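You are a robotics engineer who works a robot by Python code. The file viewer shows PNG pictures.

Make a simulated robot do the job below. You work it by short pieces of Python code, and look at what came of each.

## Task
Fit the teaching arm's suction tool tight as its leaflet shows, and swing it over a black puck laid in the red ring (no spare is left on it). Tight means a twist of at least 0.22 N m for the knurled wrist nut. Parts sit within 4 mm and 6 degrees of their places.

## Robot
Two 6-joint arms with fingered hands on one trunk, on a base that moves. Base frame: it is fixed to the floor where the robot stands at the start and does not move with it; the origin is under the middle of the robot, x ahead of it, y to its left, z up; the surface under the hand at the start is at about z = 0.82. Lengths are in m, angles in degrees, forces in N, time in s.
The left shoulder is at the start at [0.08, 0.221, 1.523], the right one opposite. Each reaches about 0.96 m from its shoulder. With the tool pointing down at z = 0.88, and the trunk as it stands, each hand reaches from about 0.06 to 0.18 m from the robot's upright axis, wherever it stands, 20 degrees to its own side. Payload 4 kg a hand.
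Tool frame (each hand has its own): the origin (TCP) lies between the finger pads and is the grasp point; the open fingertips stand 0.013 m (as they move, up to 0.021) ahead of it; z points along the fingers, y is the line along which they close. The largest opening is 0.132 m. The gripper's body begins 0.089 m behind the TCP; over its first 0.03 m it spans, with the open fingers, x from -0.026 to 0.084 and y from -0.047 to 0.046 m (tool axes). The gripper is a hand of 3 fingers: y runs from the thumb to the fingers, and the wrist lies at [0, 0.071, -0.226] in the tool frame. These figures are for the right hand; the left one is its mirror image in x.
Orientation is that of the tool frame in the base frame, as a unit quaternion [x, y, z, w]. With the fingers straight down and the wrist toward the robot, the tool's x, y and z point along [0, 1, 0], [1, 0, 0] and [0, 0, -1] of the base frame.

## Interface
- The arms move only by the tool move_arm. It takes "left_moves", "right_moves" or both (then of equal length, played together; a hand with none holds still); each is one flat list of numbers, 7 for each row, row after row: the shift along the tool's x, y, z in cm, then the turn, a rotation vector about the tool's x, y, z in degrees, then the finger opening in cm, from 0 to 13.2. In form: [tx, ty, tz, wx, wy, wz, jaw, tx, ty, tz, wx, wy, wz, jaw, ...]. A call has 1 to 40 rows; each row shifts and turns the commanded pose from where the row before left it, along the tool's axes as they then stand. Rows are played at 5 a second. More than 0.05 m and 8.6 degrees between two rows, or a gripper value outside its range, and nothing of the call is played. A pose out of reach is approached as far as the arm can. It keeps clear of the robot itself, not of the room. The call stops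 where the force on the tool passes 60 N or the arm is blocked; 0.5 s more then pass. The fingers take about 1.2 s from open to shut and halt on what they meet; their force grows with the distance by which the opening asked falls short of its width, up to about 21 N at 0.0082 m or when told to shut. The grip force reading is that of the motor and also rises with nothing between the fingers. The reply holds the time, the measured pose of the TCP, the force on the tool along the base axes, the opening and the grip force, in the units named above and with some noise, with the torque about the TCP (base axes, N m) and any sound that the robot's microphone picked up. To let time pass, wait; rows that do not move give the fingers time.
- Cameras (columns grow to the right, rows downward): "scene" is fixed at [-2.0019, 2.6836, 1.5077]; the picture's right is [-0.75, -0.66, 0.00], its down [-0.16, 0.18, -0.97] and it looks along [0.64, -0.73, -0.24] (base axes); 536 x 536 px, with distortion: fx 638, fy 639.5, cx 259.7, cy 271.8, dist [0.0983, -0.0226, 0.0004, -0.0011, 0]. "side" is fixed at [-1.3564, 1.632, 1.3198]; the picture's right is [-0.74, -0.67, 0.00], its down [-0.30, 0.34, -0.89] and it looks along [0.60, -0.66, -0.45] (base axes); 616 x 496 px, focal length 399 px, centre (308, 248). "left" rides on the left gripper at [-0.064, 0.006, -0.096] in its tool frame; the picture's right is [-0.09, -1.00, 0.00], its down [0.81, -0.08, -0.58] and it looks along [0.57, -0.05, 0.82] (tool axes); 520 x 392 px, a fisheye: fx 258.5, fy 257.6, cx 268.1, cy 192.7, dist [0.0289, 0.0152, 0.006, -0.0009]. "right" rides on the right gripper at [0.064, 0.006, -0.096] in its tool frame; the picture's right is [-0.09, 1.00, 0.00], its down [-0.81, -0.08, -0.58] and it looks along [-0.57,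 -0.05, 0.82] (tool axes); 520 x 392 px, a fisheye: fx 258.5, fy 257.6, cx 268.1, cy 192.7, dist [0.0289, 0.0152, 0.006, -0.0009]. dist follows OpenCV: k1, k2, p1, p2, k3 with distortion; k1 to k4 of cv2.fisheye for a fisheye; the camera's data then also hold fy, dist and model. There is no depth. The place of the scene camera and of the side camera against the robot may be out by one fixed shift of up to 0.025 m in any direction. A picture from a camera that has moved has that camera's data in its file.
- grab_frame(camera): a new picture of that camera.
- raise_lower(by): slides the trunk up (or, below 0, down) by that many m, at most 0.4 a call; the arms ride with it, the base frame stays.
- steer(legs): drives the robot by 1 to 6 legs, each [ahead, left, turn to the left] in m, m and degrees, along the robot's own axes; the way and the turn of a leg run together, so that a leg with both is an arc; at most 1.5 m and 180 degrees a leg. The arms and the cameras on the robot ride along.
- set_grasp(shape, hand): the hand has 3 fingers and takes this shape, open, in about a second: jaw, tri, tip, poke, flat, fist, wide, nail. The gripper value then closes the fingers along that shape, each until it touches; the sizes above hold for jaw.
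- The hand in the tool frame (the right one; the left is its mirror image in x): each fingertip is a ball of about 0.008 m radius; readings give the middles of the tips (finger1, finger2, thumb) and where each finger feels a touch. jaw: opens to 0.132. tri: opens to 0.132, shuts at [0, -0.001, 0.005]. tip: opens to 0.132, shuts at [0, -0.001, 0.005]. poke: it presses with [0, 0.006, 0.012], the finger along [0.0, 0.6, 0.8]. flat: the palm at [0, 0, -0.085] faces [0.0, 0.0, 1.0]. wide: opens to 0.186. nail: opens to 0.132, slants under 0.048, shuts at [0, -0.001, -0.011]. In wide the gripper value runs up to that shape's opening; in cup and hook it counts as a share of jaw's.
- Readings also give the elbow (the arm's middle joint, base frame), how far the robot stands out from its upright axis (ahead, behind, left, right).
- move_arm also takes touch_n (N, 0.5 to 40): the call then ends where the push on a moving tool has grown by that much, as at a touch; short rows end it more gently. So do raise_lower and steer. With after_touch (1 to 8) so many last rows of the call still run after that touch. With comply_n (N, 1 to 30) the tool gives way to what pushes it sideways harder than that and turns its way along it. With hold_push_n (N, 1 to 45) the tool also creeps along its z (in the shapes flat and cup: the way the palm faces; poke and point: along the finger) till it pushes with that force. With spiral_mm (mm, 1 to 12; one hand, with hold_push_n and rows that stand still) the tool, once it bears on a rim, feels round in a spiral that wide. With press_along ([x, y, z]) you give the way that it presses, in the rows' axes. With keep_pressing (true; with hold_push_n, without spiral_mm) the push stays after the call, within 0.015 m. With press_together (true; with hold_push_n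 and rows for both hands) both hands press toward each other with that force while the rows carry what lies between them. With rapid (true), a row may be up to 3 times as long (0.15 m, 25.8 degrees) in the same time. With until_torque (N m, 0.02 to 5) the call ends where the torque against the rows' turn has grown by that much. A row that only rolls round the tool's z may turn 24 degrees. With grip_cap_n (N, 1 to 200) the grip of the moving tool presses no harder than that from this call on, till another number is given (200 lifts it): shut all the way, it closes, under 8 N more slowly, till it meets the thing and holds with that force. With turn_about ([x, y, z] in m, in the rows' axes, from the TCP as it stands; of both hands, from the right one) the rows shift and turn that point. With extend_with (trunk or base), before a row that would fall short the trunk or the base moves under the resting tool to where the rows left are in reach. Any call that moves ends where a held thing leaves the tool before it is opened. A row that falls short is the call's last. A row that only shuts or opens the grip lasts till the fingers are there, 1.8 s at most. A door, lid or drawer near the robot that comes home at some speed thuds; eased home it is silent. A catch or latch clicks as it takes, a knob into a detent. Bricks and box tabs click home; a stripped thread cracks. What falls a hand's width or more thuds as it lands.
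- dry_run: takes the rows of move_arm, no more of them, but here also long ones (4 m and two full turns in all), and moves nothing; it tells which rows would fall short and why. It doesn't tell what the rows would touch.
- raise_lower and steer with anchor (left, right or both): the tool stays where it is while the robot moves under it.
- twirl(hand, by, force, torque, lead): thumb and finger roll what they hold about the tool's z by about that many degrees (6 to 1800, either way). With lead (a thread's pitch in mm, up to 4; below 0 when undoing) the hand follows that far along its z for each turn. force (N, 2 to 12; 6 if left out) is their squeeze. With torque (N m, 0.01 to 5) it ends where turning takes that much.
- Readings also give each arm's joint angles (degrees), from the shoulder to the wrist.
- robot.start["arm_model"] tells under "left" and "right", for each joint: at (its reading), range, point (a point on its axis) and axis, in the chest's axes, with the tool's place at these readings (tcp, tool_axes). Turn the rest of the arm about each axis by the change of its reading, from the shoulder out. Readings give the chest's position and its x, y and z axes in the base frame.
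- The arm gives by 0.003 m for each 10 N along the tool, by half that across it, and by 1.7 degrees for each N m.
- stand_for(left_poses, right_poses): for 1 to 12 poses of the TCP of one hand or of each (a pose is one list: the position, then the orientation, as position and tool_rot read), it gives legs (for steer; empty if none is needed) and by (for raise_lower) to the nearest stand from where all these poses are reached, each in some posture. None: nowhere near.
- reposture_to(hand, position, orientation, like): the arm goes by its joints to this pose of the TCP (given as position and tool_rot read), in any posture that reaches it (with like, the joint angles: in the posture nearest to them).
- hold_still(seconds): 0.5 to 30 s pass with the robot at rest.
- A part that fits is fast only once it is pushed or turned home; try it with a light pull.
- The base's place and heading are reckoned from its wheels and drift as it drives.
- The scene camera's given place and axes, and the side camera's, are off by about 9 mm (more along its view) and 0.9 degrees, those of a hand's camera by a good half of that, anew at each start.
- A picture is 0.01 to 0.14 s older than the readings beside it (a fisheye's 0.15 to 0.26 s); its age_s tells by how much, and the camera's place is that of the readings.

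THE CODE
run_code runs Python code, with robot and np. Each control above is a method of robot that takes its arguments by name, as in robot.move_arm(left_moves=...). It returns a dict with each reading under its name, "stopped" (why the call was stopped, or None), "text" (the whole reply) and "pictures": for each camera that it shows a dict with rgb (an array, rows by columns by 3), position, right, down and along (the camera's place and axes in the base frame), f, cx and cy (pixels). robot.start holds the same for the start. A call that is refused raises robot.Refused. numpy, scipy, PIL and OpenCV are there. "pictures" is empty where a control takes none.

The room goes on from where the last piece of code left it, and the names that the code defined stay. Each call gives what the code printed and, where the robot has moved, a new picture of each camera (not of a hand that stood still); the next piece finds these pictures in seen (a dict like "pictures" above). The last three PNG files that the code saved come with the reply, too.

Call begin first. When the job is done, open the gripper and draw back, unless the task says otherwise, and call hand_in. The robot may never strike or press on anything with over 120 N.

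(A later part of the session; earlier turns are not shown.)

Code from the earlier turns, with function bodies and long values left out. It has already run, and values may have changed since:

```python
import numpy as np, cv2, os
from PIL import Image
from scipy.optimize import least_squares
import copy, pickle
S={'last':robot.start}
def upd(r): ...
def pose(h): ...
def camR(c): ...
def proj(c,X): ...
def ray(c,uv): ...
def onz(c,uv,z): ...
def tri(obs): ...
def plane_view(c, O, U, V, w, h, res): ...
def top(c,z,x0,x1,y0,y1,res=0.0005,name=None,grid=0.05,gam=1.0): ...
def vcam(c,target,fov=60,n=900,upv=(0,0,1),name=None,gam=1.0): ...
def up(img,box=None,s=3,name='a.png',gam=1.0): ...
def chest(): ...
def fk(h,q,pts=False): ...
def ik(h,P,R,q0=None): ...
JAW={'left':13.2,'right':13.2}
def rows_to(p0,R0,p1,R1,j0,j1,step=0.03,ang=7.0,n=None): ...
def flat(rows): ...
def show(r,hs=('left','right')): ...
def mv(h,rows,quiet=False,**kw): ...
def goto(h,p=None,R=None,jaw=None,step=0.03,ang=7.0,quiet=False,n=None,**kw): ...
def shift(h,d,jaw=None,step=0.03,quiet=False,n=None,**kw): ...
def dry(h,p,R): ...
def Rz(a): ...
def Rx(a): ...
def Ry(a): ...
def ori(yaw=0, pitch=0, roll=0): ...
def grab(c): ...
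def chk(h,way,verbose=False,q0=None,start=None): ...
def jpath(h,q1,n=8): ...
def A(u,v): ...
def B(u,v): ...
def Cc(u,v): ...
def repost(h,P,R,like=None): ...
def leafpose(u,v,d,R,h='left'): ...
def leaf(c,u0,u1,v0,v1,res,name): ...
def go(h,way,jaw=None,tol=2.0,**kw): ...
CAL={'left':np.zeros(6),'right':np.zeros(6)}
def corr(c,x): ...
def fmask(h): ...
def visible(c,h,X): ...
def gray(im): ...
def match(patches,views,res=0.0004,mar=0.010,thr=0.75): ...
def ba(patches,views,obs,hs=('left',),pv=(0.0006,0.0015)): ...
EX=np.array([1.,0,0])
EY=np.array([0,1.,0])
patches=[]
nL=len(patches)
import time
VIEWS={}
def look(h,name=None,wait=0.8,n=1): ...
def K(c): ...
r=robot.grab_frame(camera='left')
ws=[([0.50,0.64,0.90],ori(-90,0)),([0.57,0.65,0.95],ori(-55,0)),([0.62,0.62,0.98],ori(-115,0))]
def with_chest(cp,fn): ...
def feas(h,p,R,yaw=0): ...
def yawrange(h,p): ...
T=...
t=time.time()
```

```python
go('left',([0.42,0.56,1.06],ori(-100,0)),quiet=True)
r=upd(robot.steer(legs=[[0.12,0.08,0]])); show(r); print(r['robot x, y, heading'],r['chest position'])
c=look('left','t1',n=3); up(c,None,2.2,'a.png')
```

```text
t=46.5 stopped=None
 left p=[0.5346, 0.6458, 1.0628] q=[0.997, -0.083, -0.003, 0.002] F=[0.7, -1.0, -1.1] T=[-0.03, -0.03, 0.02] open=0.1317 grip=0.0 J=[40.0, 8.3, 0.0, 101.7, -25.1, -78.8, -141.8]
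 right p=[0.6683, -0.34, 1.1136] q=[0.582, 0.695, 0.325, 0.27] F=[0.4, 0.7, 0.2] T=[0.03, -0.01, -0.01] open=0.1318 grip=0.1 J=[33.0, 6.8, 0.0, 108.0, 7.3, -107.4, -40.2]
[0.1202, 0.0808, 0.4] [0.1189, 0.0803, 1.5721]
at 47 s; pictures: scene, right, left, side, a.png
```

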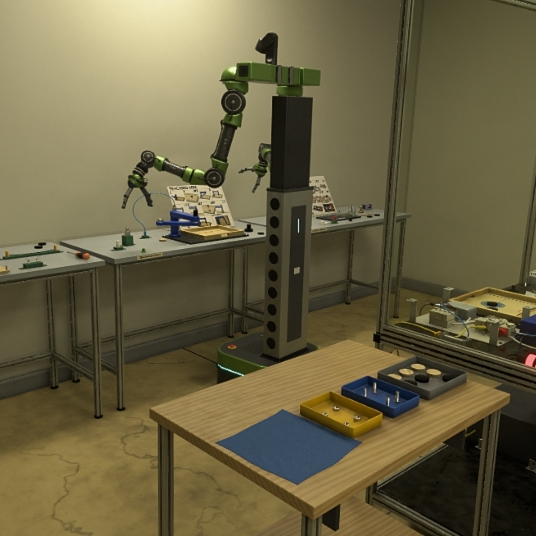

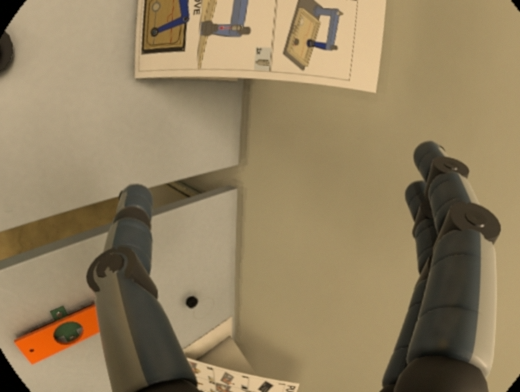

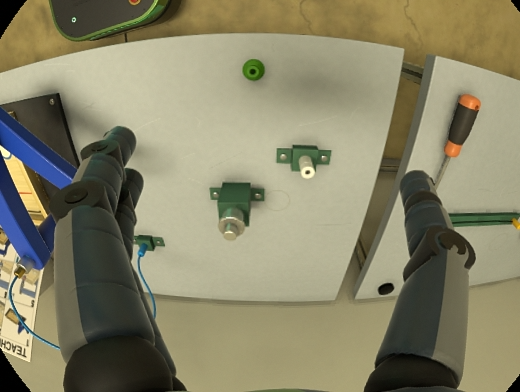

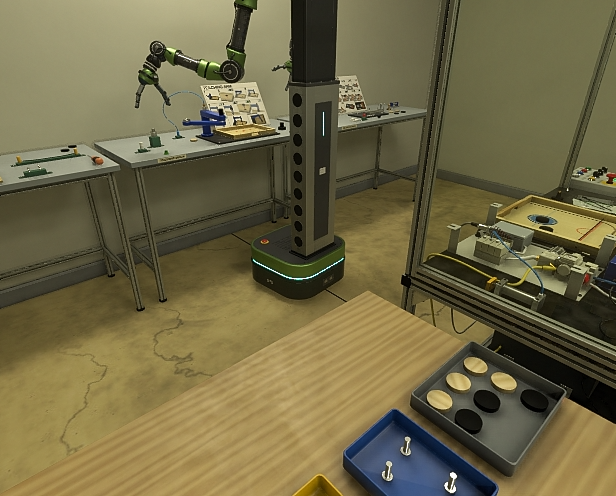

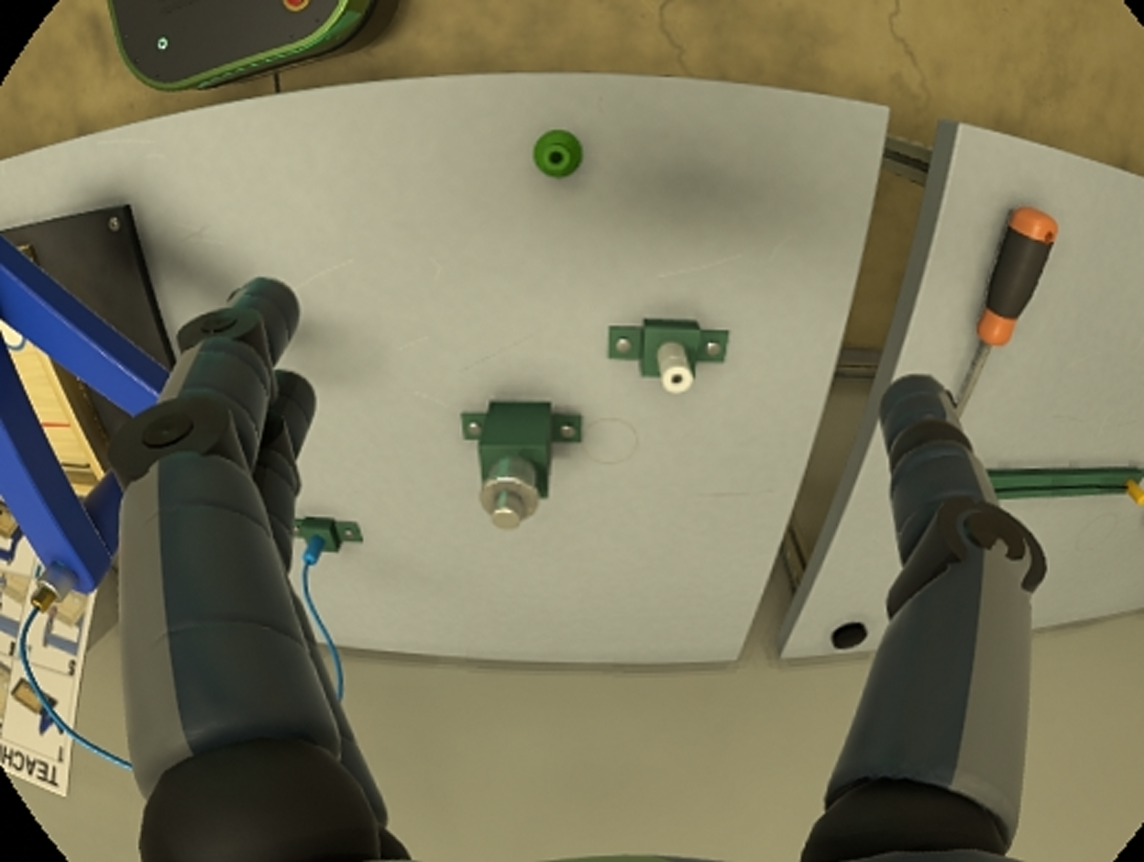

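```python
ws=[([0.58,0.66,0.96],ori(-60,0)),([0.66,0.68,0.98],ori(-15,15)),([0.64,0.63,0.99],ori(-120,0)),([0.58,0.52,1.02],ori(-125,0))]
print(chk('left',ws))
ims=[]
for i,w in enumerate(ws):
    go('left',w,quiet=True); c=look('left','t%d'%(i+2),n=3); ims.append(up(c,None,1.5,None))
Image.fromarray(np.vstack([np.hstack(ims[:2]),np.hstack(ims[2:])])).save('a.png')
```

```text
[([35.2, 21.8, 0.0, 65.9, -40.1, -84.8, -92.6], 0), ([38.3, 41.2, 0.0, 38.6, -20.0, -95.0, -52.5], 0), ([33.0, 16.8, 0.0, 78.2, -19.7, -59.7, -148.7], 0), ([24.9, 0.1, 0.0, 104.3, -20.0, -69.7, -149.0], 0)]
at 60 s; pictures: scene, left, side, a.png
```

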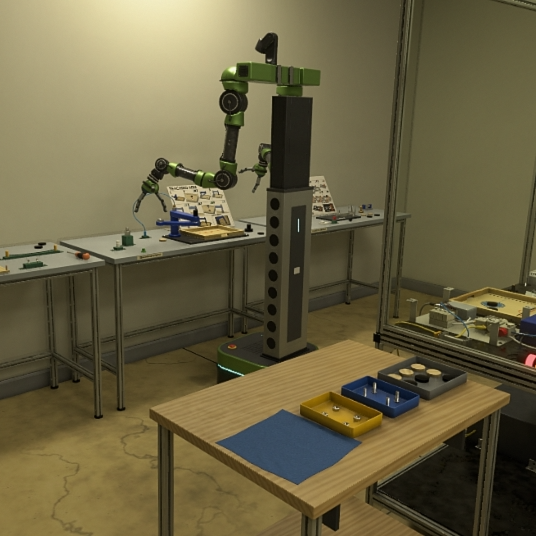

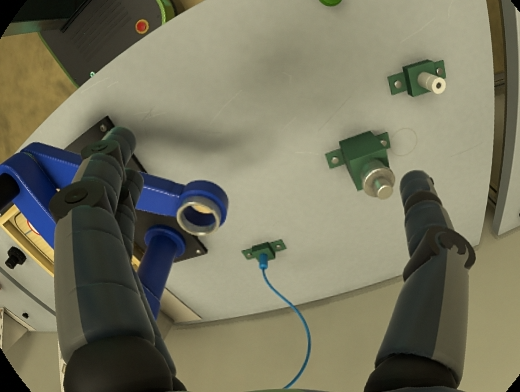

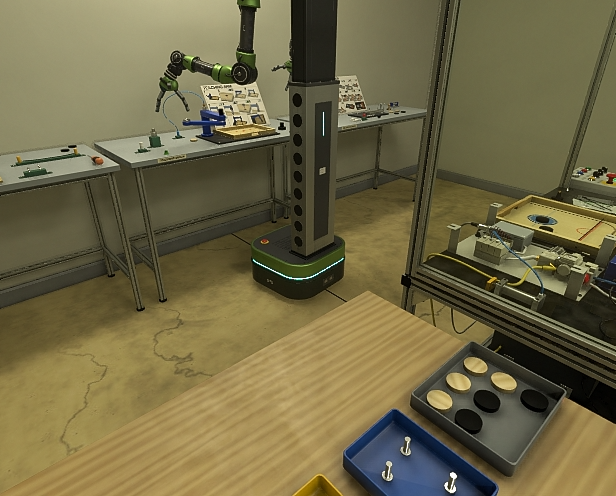

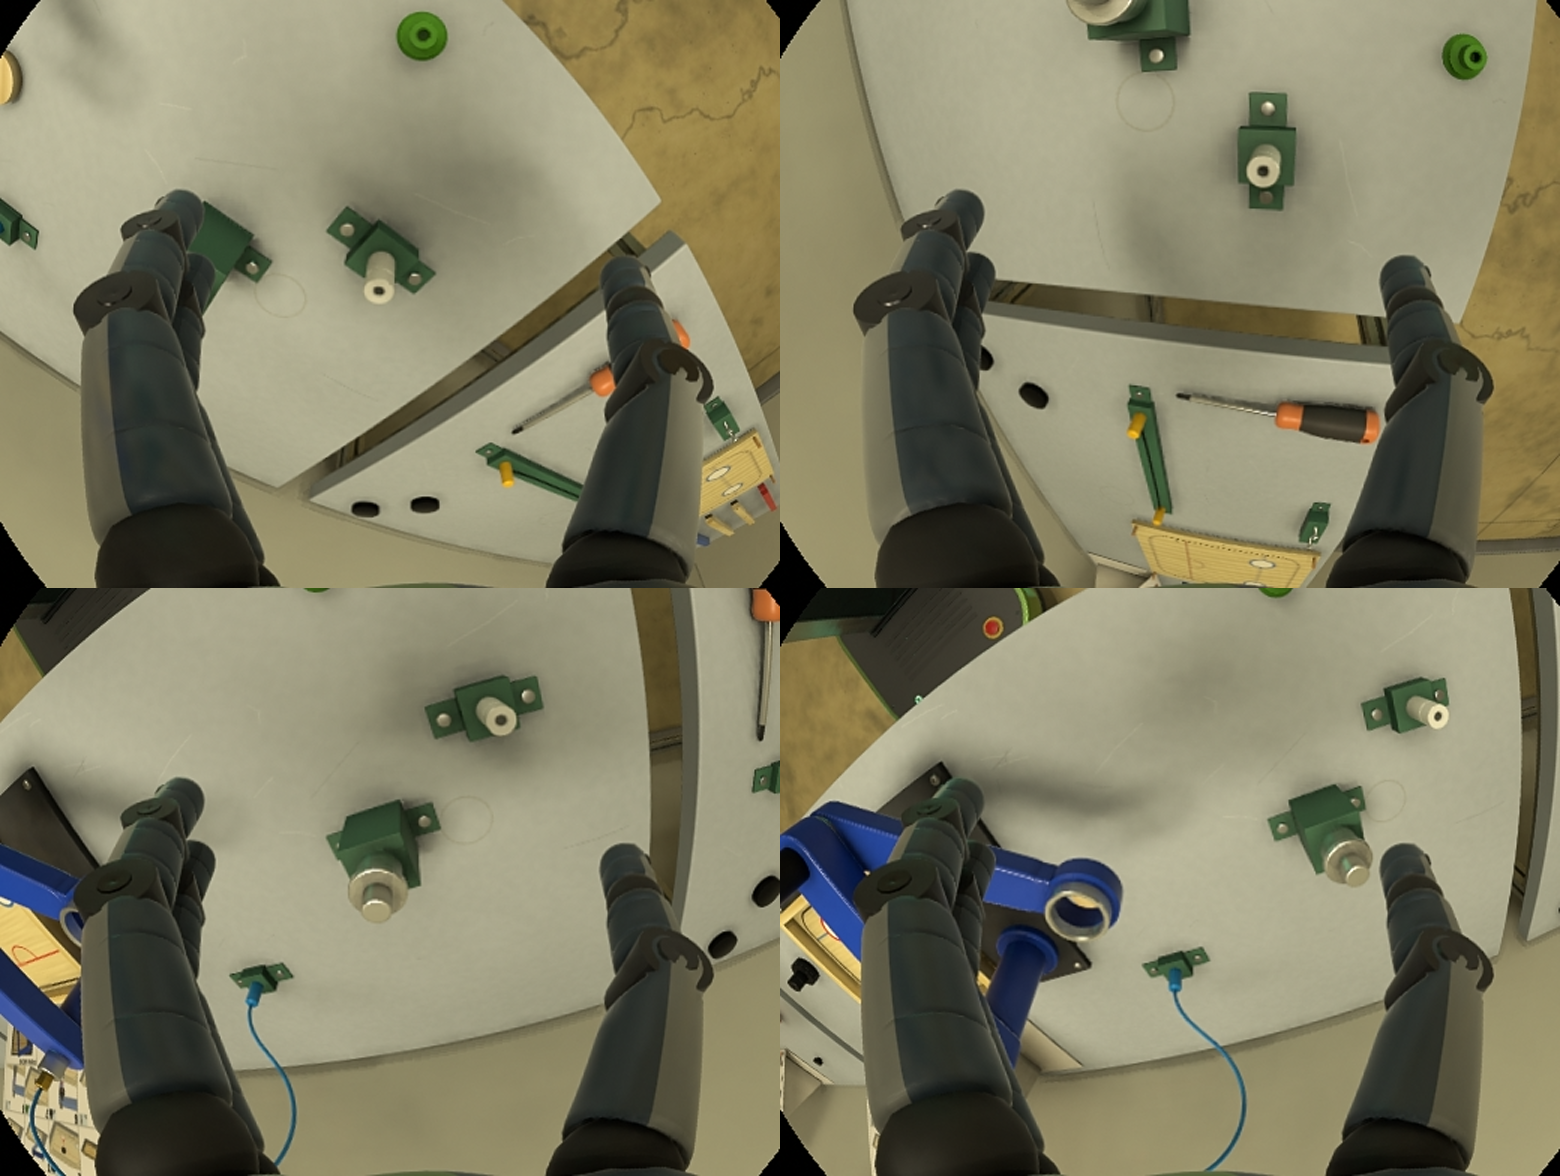

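```python
ws=[([0.66,-0.22,1.05],ori(30,50)),([0.62,-0.18,1.03],ori(75,30)),([0.58,-0.15,1.0],ori(115,0)),([0.45,-0.23,0.95],ori(100,0)),([0.53,-0.26,0.96],ori(140,0)),([0.53,-0.02,0.95],ori(130,0)),([0.58,-0.03,0.93],ori(85,0))]
print(chk('right',ws))
ims=[]
for i,w in enumerate(ws):
    go('right',w,quiet=True); c=look('right','r%d'%(i+1),n=3); ims.append(up(c,None,1.0,None))
ims.append(ims[0]*0);ims.append(ims[0]*0)
Image.fromarray(np.vstack([np.hstack(ims[:3]),np.hstack(ims[3:6]),np.hstack(ims[6:9])])).save('a.png')
```

```text
[([22.2, 0.6, 0.0, 104.3, 7.9, -98.7, -50.4], 0), ([12.4, 6.7, 0.0, 99.0, -10.4, -106.1, -90.1], 0), ([-8.6, -3.3, 0.0, 104.6, -38.1, -88.6, -109.7], 0), ([4.9, -21.1, 0.0, 111.9, -39.0, -81.3, -102.0], 0), ([15.0, -14.0, 0.0, 108.0, -18.8, -58.4, -150.1], 0), ([-31.0, -6.7, 0.0, 99.7, -39.4, -86.7, -98.8], 0), ([-24.7, 8.1, 0.0, 79.8, -35.6, -107.0, -65.0], 0)]
at 80 s; pictures: scene, right, side, a.png
```

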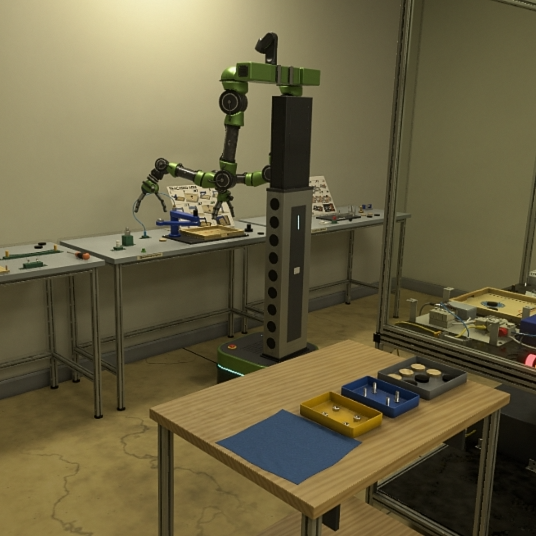

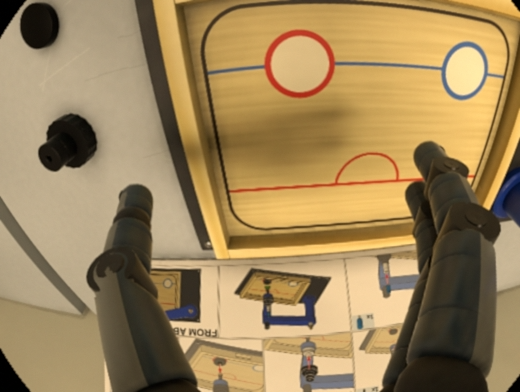

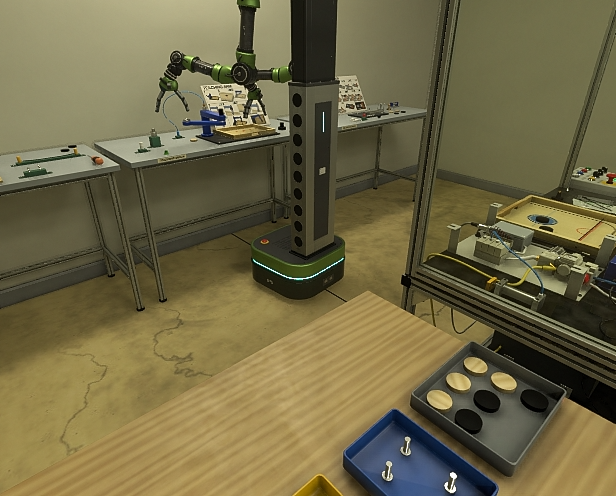

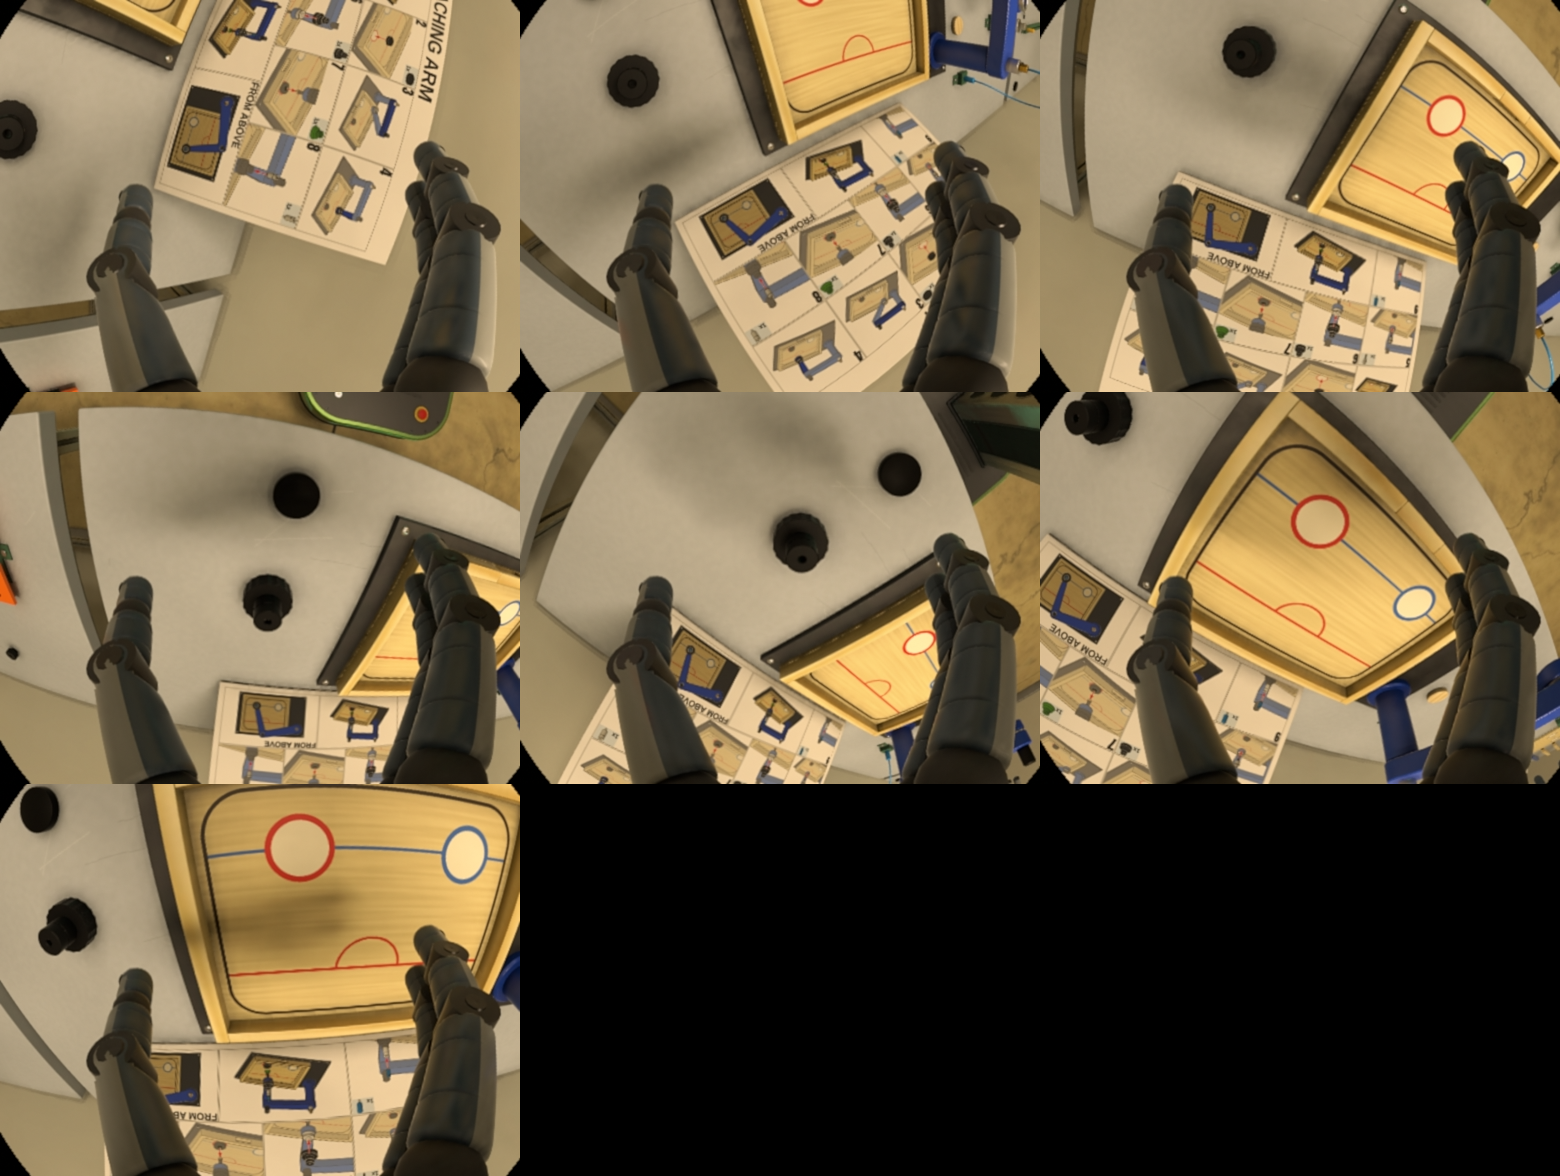

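```python
pR=copy.deepcopy(patches)
vR=[('right',VIEWS['r%d'%i]) for i in range(1,8)]
for it in range(3):
    obs=match(pR,vR,mar=0.014 if it==0 else 0.008); print(len(obs))
    Xs=ba(pR,vR,obs,hs=('right',),pv=(0.0002,0.0005))
    for p,X in Xs.items(): pR[p][0]=X
for p in Xs:
    if p>=nL: print(p,Xs[p],sum(o[0]==p for o in obs))
def crops(names,X,half=0.03,n=300,name='a.png',gam=1.0,cols=4,mark=None):
    ims=[]
    for nm in names:
        c=K(nm); d=np.linalg.norm(c['position']-X); a=(np.array(X)-c['position'])/d
        v=vcam(c,X,2*np.degrees(np.arctan(half/d)),n,upv=(0,0,1) if abs(a[2])<.97 else (1,0,0),gam=gam); im=v['rgb'].copy()
        if mark is not None:
            for m in mark:
                uv=proj(v,m)
                if len(uv)==1: cv2.drawMarker(im,tuple(int(round(t)) for t in uv[0]),(255,0,255),cv2.MARKER_CROSS,9,1)
                else:
                    for q in uv: cv2.circle(im,(int(round(q[0]*8)),int(round(q[1]*8))),6,(255,0,255),-1,cv2.LINE_AA,3)
        cv2.putText(im,nm if isinstance(nm,str) else '',(3,14),0,0.5,(255,0,255),1); ims.append(im)
    while len(ims)%cols and len(ims)>cols: ims.append(ims[0]*0)
    im=np.vstack([np.hstack(ims[i:i+cols]) for i in range(0,len(ims),cols)])
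    if name: Image.fromarray(im).save(name)
    return im
def circ(C,r,n=24,z=None):
    t=np.linspace(0,2*np.pi,n,endpoint=False); C=np.array(C,float).copy()
    if z is not None: C=np.r_[C[:2],z]
    return C+np.c_[r*np.cos(t),r*np.sin(t),0*t]
def H(u,v,i): return ((u-780*(i%2)+.5)/1.5-.5,(v-588*(i//2)+.5)/1.5-.5)
print('filter top',tri([(K('t2'),H(378,291,0)),(K('t3'),H(1263,171,1)),(K('t4'),H(501,719,2)),(K('t5'),H(1437,716,3))]))
print('spindle top',tri([(K('t1'),(506/2.2,517/2.2)),(K('t4'),H(376,910,2)),(K('t5'),H(1357,877,3))]))
print('cup top',tri([(K('t1'),(555.5/2.2,157/2.2)),(K('t2'),H(423,35,0)),(K('t3'),H(1475,57,1))]))
print('screw',tri([(K('t2'),H(347,229,0)),(K('t3'),H(1268,107,1)),(K('t4'),H(443,720,2)),(K('t5'),H(1377,714,3))]))
```

```text
74
0 right 15 rms px 0.07 dv [-0.1996 -0.0608  0.0782] [ 0.0026 -0.0214 -0.0086]
1 right 20 rms px 0.07 dv [ 0.2641  0.0211 -0.112 ] [-0.0038  0.0326  0.0014]
2 right 11 rms px 0.08 dv [ 0.1361  0.3199 -0.097 ] [-0.043   0.0172 -0.0015]
3 right 8 rms px 0.07 dv [ 0.1    -0.0622  0.0073] [ 0.0091  0.0127 -0.0116]
4 right 7 rms px 0.13 dv [-0.1851 -0.2179  0.0958] [ 0.0364 -0.0227  0.0149]
5 right 6 rms px 0.14 dv [ 0.1406 -0.0785 -0.0872] [0.0036 0.0082 0.0002]
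6 right 7 rms px 0.11 dv [-0.2987  0.1217  0.1086] [-0.008  -0.0269  0.0062]
right [-4.8454 -1.6686 -3.4736] [-0.0479 -0.101   0.2643] sd [0.6888 0.5673 0.8277] [0.0719 0.1047 0.0811]
73
0 right 15 rms px 0.07 dv [-0.198  -0.075   0.0598] [ 0.0049 -0.0209 -0.0086]
1 right 19 rms px 0.06 dv [ 0.2617  0.0345 -0.0751] [-0.0061  0.0316 -0.0001]
2 right 10 rms px 0.08 dv [ 0.1643  0.3052 -0.1066] [-0.043   0.0211 -0.005 ]
3 right 9 rms px 0.06 dv [ 0.0967 -0.0653  0.0224] [ 0.0106  0.0115 -0.0102]
4 right 7 rms px 0.12 dv [-0.1907 -0.2544  0.0752] [ 0.038  -0.021   0.0156]
5 right 6 rms px 0.14 dv [ 0.1506 -0.0514 -0.0898] [0.0022 0.0068 0.0035]
6 right 7 rms px 0.11 dv [-0.3503  0.13    0.1078] [-0.0091 -0.0298  0.0059]
right [-4.967  -2.0438 -3.2529] [-0.08   -0.0965  0.2236] sd [0.7322 0.5846 0.8912] [0.0739 0.1081 0.0844]
73
0 right 15 rms px 0.07 dv [-0.2011 -0.077   0.0597] [ 0.0053 -0.021  -0.0085]
1 right 19 rms px 0.06 dv [ 0.2684  0.0395 -0.0748] [-0.0071  0.0314 -0.0006]
2 right 10 rms px 0.08 dv [ 0.1671  0.3084 -0.1081] [-0.0435  0.0215 -0.0051]
3 right 9 rms px 0.06 dv [ 0.094  -0.0695  0.0261] [ 0.0115  0.0115 -0.0094]
4 right 7 rms px 0.12 dv [-0.1877 -0.2526  0.0734] [ 0.0373 -0.0205  0.0156]
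5 right 6 rms px 0.14 dv [ 0.1476 -0.0519 -0.0894] [0.0026 0.0064 0.0033]
6 right 7 rms px 0.11 dv [-0.3528  0.1283  0.1067] [-0.009  -0.0299  0.0058]
right [-4.9993 -2.0894 -3.1996] [-0.0822 -0.092   0.2193] sd [0.7331 0.5862 0.8921] [0.074  0.1082 0.0844]
32 [ 0.5325 -0.014   0.8397] 2
filter top (array([0.647 , 0.6846, 0.8662]), [1.0, 1.4, 0.5, 1.9])
spindle top (array([0.7082, 0.5777, 0.9127]), [0.2, 0.4, 0.4])
cup top (array([0.5191, 0.6256, 0.8387]), [0.7, 0.5, 0.3])
screw (array([0.6438, 0.6547, 0.8244]), [1.0, 1.2, 1.0, 1.2])
at 80 s; pictures: none, as the robot has not moved
```

```python
vL=[('left',VIEWS['t%d'%i]) for i in range(1,6)]
pL=[[np.array(p),-EY,-EX,s] for p,s in[((0.647,0.6846,0.8662),.012),((0.7082,0.5777,0.9127),.016),((0.5191,0.6256,0.8387),.012),((0.6438,0.6547,0.8244),.012),((0.649,0.714,0.8244),.012),((0.711,0.611,0.8244),.012),((0.705,0.543,0.8244),.012),((0.724,0.638,0.82),.045),((0.805,0.347,0.8244),.014),((0.809,0.40,0.8244),.014),((0.503,0.298,0.829),.014)]]
def match2(patches,views,**k):
    return match(patches,views,res=0.00025,mar=0.005,thr=0.6)
for it in range(3):
    obs=match2(pL,vL); print(len(obs))
    Xs=ba(pL,vL,obs,hs=('left',),pv=(0.0003,0.0006))
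    for p,X in Xs.items(): pL[p][0]=X
for p in Xs: print(p,Xs[p],[o[1] for o in obs if o[0]==p])
```

```text
39
0 left 9 rms px 0.11 dv [0.1293 0.0478 0.0564] [-0.0056  0.0169 -0.0042]
1 left 7 rms px 0.14 dv [ 0.0107 -0.2054 -0.2247] [ 0.0117 -0.0064  0.0023]
2 left 6 rms px 0.16 dv [-0.0786  0.0946  0.1224] [-0.004  -0.0111  0.0092]
3 left 9 rms px 0.10 dv [-0.1357  0.0067  0.0659] [ 0.0033 -0.0025 -0.0094]
4 left 8 rms px 0.10 dv [ 0.0666  0.0484 -0.0108] [-0.004   0.0031  0.0039]
left [-2.0039  0.4476  6.8891] [ 0.278  -0.077   0.4539] sd [0.6463 1.6931 2.7093] [0.1196 0.1315 0.1387]
41
0 left 10 rms px 0.11 dv [0.1415 0.0394 0.0718] [-0.0043  0.0187 -0.0041]
1 left 7 rms px 0.14 dv [ 0.0063 -0.2051 -0.2207] [ 0.0118 -0.0075  0.0024]
2 left 6 rms px 0.16 dv [-0.0767  0.0883  0.129 ] [-0.0045 -0.0106  0.0085]
3 left 10 rms px 0.10 dv [-0.1333  0.0145  0.0418] [ 0.0021 -0.0026 -0.0093]
4 left 8 rms px 0.11 dv [ 0.0551  0.055  -0.0115] [-0.0037  0.0022  0.0043]
left [-2.0531  0.511   6.9108] [ 0.2883 -0.0647  0.4501] sd [0.645  1.6919 2.7045] [0.1194 0.1312 0.1387]
41
0 left 10 rms px 0.10 dv [0.1356 0.0397 0.0644] [-0.0044  0.0175 -0.0038]
1 left 7 rms px 0.14 dv [ 0.0087 -0.1984 -0.2189] [ 0.0115 -0.0073  0.0023]
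2 left 6 rms px 0.16 dv [-0.0766  0.0881  0.1246] [-0.0044 -0.0102  0.0083]
3 left 10 rms px 0.10 dv [-0.1347  0.0089  0.053 ] [ 0.0024 -0.0025 -0.0097]
4 left 8 rms px 0.11 dv [ 0.0595  0.0548 -0.0128] [-0.0037  0.0026  0.0047]
left [-2.0533  0.5115  6.8698] [ 0.2845 -0.0655  0.4533] sd [0.6451 1.6905 2.7026] [0.1194 0.1311 0.1386]
0 [0.6488 0.6845 0.8608] [2, 3, 1, 4, 0]
1 [0.7073 0.5774 0.9086] [3, 4, 0]
2 [0.5176 0.6244 0.8318] [1, 2, 0]
3 [0.6454 0.6558 0.8166] [2, 3, 1, 4, 0]
4 [0.6504 0.7142 0.8177] [2, 3, 1, 0, 4]
5 [0.7125 0.61   0.8189] [2, 3, 1, 4, 0]
6 [0.7122 0.5361 0.8098] [3, 0]
7 [0.7255 0.6367 0.815 ] [2, 3, 1, 4, 0]
8 [0.8089 0.3451 0.8152] [4, 3]
9 [0.8119 0.3995 0.8159] [4, 3, 1, 0]
10 [0.5025 0.3014 0.8242] [0, 3]
at 80 s; pictures: none, as the robot has not moved
```

```python
from scipy import ndimage as ndi
def blob(c,X,rad,fn,s=4):
    # outline (pixel coords) of the region where fn(rgb)>0 around X
    uv=proj(c,X)[0]; rp=int(rad/np.linalg.norm(c['position']-X)*290)+2
    x0,y0=max(0,int(uv[0])-rp),max(0,int(uv[1])-rp); sub=c['rgb'][y0:int(uv[1])+rp+1,x0:int(uv[0])+rp+1].astype(np.float32)
    sub=cv2.resize(sub,None,fx=s,fy=s,interpolation=cv2.INTER_CUBIC); m=ndi.binary_fill_holes(ndi.binary_opening(fn(sub)>0,iterations=2))
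    lab,n=ndi.label(m); l=lab[int((uv[1]-y0+.5)*s),int((uv[0]-x0+.5)*s)]
    if l==0: return None
    cs,_=cv2.findContours((lab==l).astype(np.uint8),cv2.RETR_EXTERNAL,cv2.CHAIN_APPROX_NONE)
    q=max(cs,key=len)[:,0,:].astype(float); cen=q.mean(0); d=q-cen; q=q+0.5*d/np.linalg.norm(d,axis=1,keepdims=True)
    return (q+.5)/s-.5+[x0,y0]
DIRS=np.c_[np.cos(np.linspace(0,2*np.pi,36,endpoint=False)),np.sin(np.linspace(0,2*np.pi,36,endpoint=False))]
def hullfit(data,model,x0,prior=None):
    def f(x):
        X=model(x); o=[((proj(c,X)@DIRS.T).max(0)-(q@DIRS.T).max(0)) for c,q in data]
        if prior is not None: o.append((x-np.array(x0))/np.array(prior)*0.3)
        return np.concatenate(o)
    s=least_squares(f,x0,loss='soft_l1',f_scale=0.5,x_scale=0.001); r=f(s.x)[:36*len(data)].reshape(len(data),36)
    return s.x,np.sqrt((r**2).mean(1)).round(2)
dark=lambda im: (np.percentile(im.mean(2),85)*0.5+np.percentile(im.mean(2),8)*0.5)-im.mean(2)
Xp=tri([(K('r4'),(296,495-392)),(K('r5'),(899-520,473-392)),(K('r7'),(40,808-784))]);print(Xp)
data=[(K(n),blob(K(n),Xp[0],0.028,dark)) for n in('r4','r5','r7')]
print('puck',hullfit(data,lambda x:np.vstack([circ([x[0],x[1],x[2]],x[3],72),circ([x[0],x[1],x[2]+x[4]],x[3],72)]),[Xp[0][0],Xp[0][1],0.82,0.016,0.01]))
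red=lambda im: (im[...,0]-im[...,1])-0.28*im[...,0]-10
data=[(K(n),blob(K(n),np.array([0.5335,-0.012,0.833]),0.034,red)) for n in('r3','r6','r7')]
print('ring',hullfit(data,lambda x:circ(x[:3],x[3],72),[0.535,-0.01,0.833,0.025]))
for c,q in data: print(hullfit([(c,q)],lambda x:circ([x[0],x[1],0.833],x[2],72),[0.535,-0.01,0.025]))
Xn=tri([(K('r4'),(268,622-392)),(K('r5'),(801-520,558-392)),(K('r3'),(1241-1040,54)),(K('r2'),(632-520,82))]);print('nut top',Xn)
crops(['r1','r2','r3','r4','r5','r6','r7'],Xn[0]-[0,0,.02],0.04,380,'a.png',gam=0.5)
```

```text
(array([ 0.4397, -0.2126,  0.8261]), [1.2, 1.0, 0.6])
puck (array([ 0.4402, -0.2132,  0.8223,  0.0206,  0.0087]), array([1.83, 1.08, 0.42]))
ring (array([ 0.5384, -0.0068,  0.837 ,  0.0259]), array([0.37, 0.6 , 0.29]))
(array([ 0.5382, -0.0044,  0.0266]), array([0.08]))
(array([ 0.5403, -0.0059,  0.0265]), array([0.1]))
(array([ 0.5387, -0.0063,  0.0264]), array([0.08]))
nut top (array([ 0.5517, -0.2289,  0.8674]), [0.4, 0.4, 0.1, 0.1])
at 80 s; pictures: a.png
```

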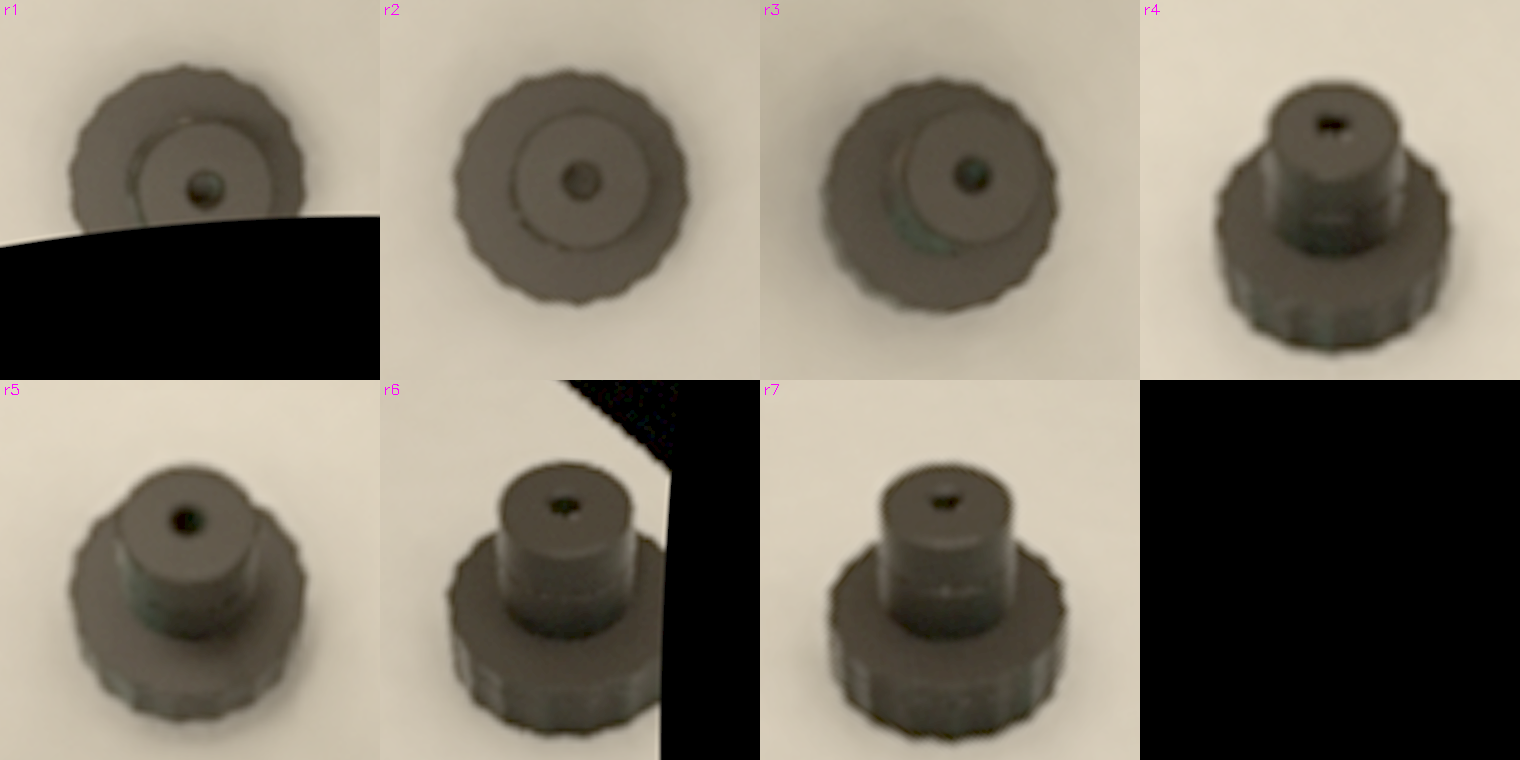

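```python
go('right',([0.48,-0.18,0.95],ori(110,0)),quiet=True)
def jaw(h,j,quiet=True,n=1,**kw): return mv(h,[[0,0,0,0,0,0,j]]*n,quiet,**kw)
def shape(h,s):
    r=upd(robot.set_grasp(shape=s,hand=h)); JAW[h]=13.2; return r
FT={}
for s in('tip','nail','tri','jaw'):
    shape('right',s); FT[s]=[]
    for j in(8,6,5,4,3,2,1,0):
        r=jaw('right',j); FT[s].append((j,r['right_opening'],np.array(r['right_fingertips']))); print(s,j,r['right_opening'],r['right_grip_force'],r['right_fingertips'])
        if j==2: look('right','g_'+s,wait=0.5)
jaw('right',13.2)
Image.fromarray(np.vstack([np.hstack([VIEWS['g_tip']['rgb'],VIEWS['g_nail']['rgb']]),np.hstack([VIEWS['g_tri']['rgb'],VIEWS['g_jaw']['rgb']])])).save('a.png')
```

```text
tip 8 0.0802 0.1 [[0.0117, 0.0472, 0.0048], [-0.0115, 0.0484, 0.005], [0.0006, -0.0495, 0.0043]]
tip 6 0.0598 0.2 [[0.0121, 0.0398, 0.0052], [-0.0119, 0.0395, 0.0046], [-0.0001, -0.0378, 0.0039]]
tip 5 0.0503 0.1 [[0.0117, 0.0325, 0.0048], [-0.012, 0.0329, 0.0049], [-0.0004, -0.0337, 0.0039]]
tip 4 0.0397 0.0 [[0.0119, 0.0281, 0.0051], [-0.0121, 0.0279, 0.0048], [-0.0002, -0.028, 0.0039]]
tip 3 0.0292 0.1 [[0.0118, 0.0219, 0.0058], [-0.0119, 0.0218, 0.005], [0.0006, -0.0228, 0.004]]
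tip 2 0.0207 0.1 [[0.0118, 0.0163, 0.0045], [-0.0118, 0.0161, 0.0038], [0.0005, -0.0155, 0.0016]]
tip 1 0.0117 0.1 [[0.0115, 0.0126, 0.0046], [-0.0122, 0.0131, 0.0058], [0.0003, -0.0129, 0.0028]]
tip 0 0.0001 21.2 [[0.0119, 0.0016, 0.0039], [-0.0121, 0.001, 0.0039], [0.0, -0.0024, 0.0021]]
nail 8 0.0793 0.0 [[0.012, 0.0464, 0.0052], [-0.0119, 0.047, 0.005], [-0.0001, -0.0489, 0.0037]]
nail 6 0.0605 0.1 [[0.0118, 0.0327, -0.0025], [-0.0121, 0.034, -0.002], [0.0001, -0.0315, -0.0037]]
nail 5 0.0509 0.0 [[0.0124, 0.0317, -0.0085], [-0.0116, 0.0317, -0.0076], [0.0002, -0.0321, -0.0106]]
nail 4 0.039 0.1 [[0.0117, 0.0269, -0.0102], [-0.0121, 0.027, -0.0111], [0.0002, -0.0293, -0.0119]]
nail 3 0.0286 0.0 [[0.0115, 0.0235, -0.0105], [-0.0123, 0.0238, -0.0108], [-0.0004, -0.0231, -0.0121]]
nail 2 0.0206 0.0 [[0.0117, 0.0174, -0.0106], [-0.0125, 0.0184, -0.0117], [-0.0003, -0.0179, -0.0122]]
nail 1 0.0097 0.1 [[0.0125, 0.013, -0.0103], [-0.0116, 0.0129, -0.0102], [0.0, -0.0117, -0.0133]]
nail 0 0.0 21.1 [[0.0121, 0.0032, -0.0133], [-0.0124, 0.0022, -0.0131], [0.0001, -0.0019, -0.0159]]
tri 8 0.0807 0.0 [[0.0122, 0.049, 0.0065], [-0.0122, 0.0489, 0.0062], [-0.0003, -0.0483, 0.0038]]
tri 6 0.0566 0.1 [[0.0121, 0.0364, 0.0044], [-0.0129, 0.0356, 0.0063], [0.0001, -0.038, 0.0047]]
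tri 5 0.0491 0.1 [[0.0114, 0.0316, 0.0056], [-0.0116, 0.0318, 0.0047], [0.0002, -0.0341, 0.0037]]
tri 4 0.0386 0.0 [[0.012, 0.0282, 0.0056], [-0.0108, 0.0289, 0.005], [-0.0005, -0.0277, 0.0034]]
tri 3 0.0282 0.0 [[0.0117, 0.0211, 0.0035], [-0.0118, 0.0216, 0.0032], [-0.0002, -0.0203, 0.0028]]
tri 2 0.0187 0.0 [[0.0125, 0.0171, 0.005], [-0.0118, 0.0176, 0.0052], [0.0, -0.0169, 0.0044]]
tri 1 0.0091 0.0 [[0.011, 0.0092, 0.0032], [-0.0117, 0.0094, 0.0043], [0.0, -0.0074, 0.0022]]
tri 0 0.0 20.7 [[0.012, 0.0024, 0.0031], [-0.0125, 0.0021, 0.003], [0.0, -0.0022, 0.0011]]
jaw 8 0.0794 0.1 [[0.0124, 0.0472, 0.0046], [-0.0118, 0.0474, 0.0051], [0.0001, -0.049, 0.0045]]
jaw 6 0.0601 0.2 [[0.0125, 0.0391, 0.0044], [-0.0118, 0.0388, 0.0053], [0.0005, -0.0383, 0.0041]]
jaw 5 0.0496 0.0 [[0.0123, 0.0324, 0.0046], [-0.0123, 0.0329, 0.0056], [0.0, -0.0342, 0.0043]]
jaw 4 0.0394 0.2 [[0.0113, 0.0263, 0.0045], [-0.0122, 0.0263, 0.0046], [0.0002, -0.0268, 0.0033]]
jaw 3 0.0302 0.0 [[0.0119, 0.0215, 0.0038], [-0.0117, 0.0212, 0.0035], [0.0002, -0.0203, 0.0021]]
jaw 2 0.0196 0.0 [[0.0116, 0.0186, 0.0051], [-0.0115, 0.0182, 0.0045], [-0.0002, -0.0185, 0.0042]]
jaw 1 0.0112 0.0 [[0.0119, 0.0136, 0.0056], [-0.0122, 0.0134, 0.006], [0.0003, -0.0125, 0.0032]]
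jaw 0 0.0 20.7 [[0.0123, 0.0018, 0.0029], [-0.0122, 0.002, 0.0039], [-0.0004, -0.0024, 0.0017]]
at 125 s; pictures: scene, right, side, a.png
```

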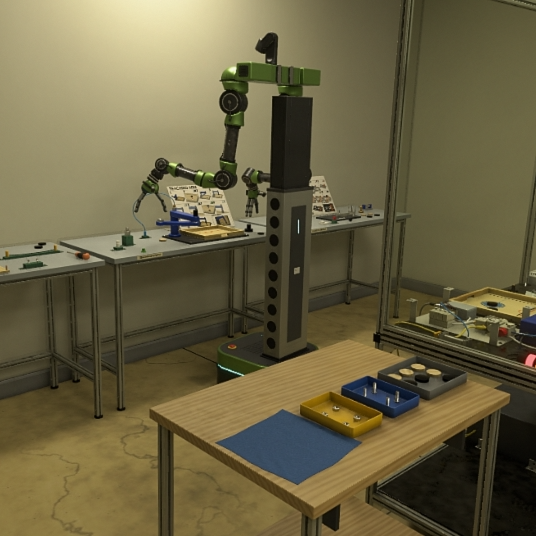

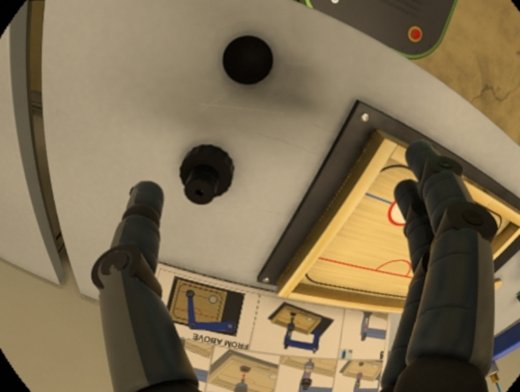

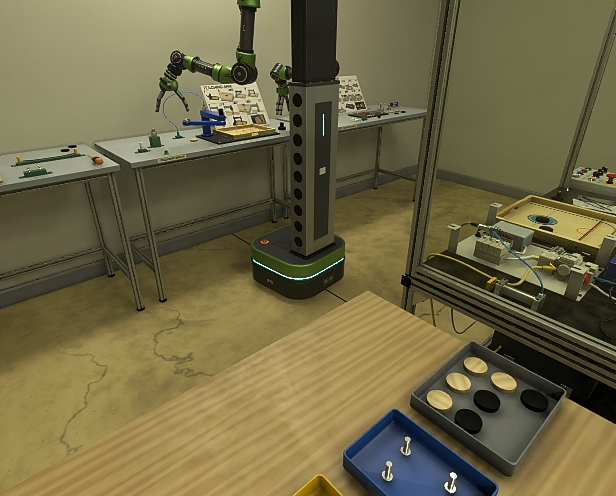

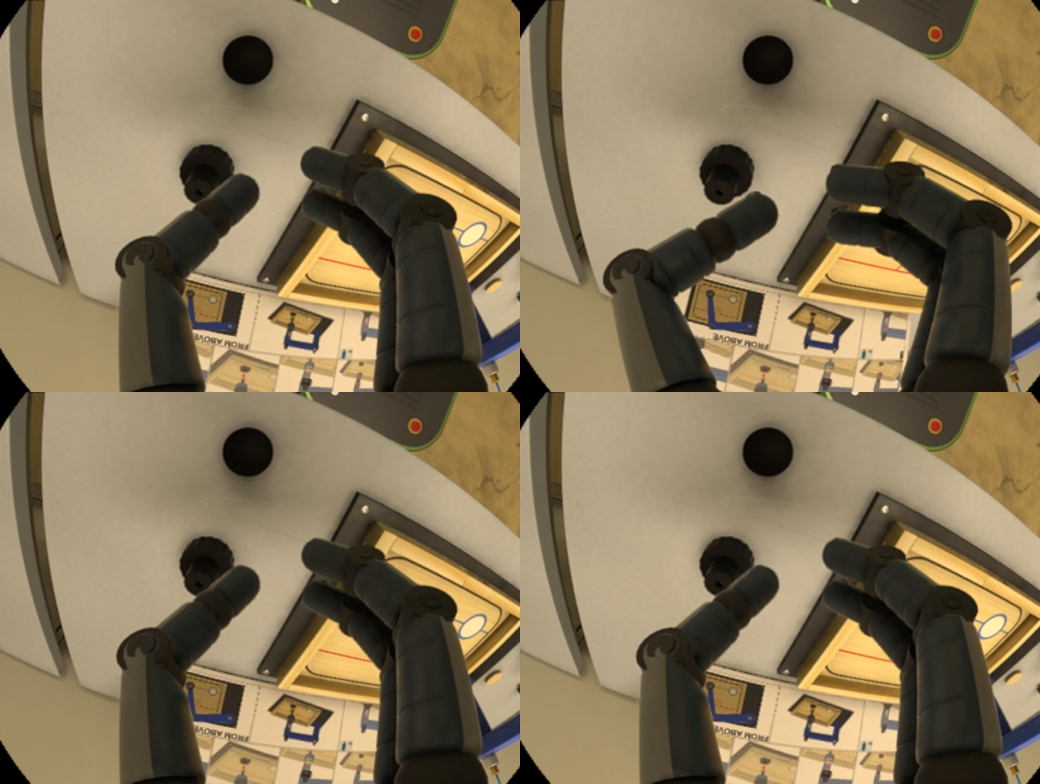

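```python
dark2=lambda im: 45-im.mean(2)
data=[(K(n),blob(K(n),Xp[0],0.03,dark2)) for n in('r4','r5','r7','g_jaw')]
x,e=hullfit(data,lambda x:np.vstack([circ([x[0],x[1],x[2]],x[3],72),circ([x[0],x[1],x[2]+x[4]],x[3],72)]),[Xp[0][0],Xp[0][1],0.82,0.016,0.01]);print(x,e); PK=x
R=ori(100,0)
go('right',(np.r_[PK[:2],0.875]-R@[0,0.0013,0],R),jaw=6.2)
c=look('right','p1',n=2)
crops(['r4','r5','r7','g_jaw','p1'],np.r_[PK[:2],0.825],0.035,300,'a.png',gam=0.6,cols=5,mark=[circ(PK[:3],PK[3]),circ(PK[:3]+[0,0,PK[4]],PK[3])])
```

```text
[ 0.4406 -0.2133  0.8225  0.0198  0.009 ] [0.48 1.42 0.43 1.18]
t=126.8 stopped=None
 right p=[0.4401, -0.2147, 0.8748] q=[-0.086, 0.996, 0.001, 0.002] F=[-0.4, -0.3, 0.1] T=[-0.01, 0.0, 0.02] open=0.065 grip=1.5 J=[1.7, -21.0, 0.0, 99.1, -40.9, -73.3, -90.9]
 extra: {"right joints allow a turn about the tool's z of": [80.0, -60.0]}
at 128 s; pictures: scene, right, side, a.png
```

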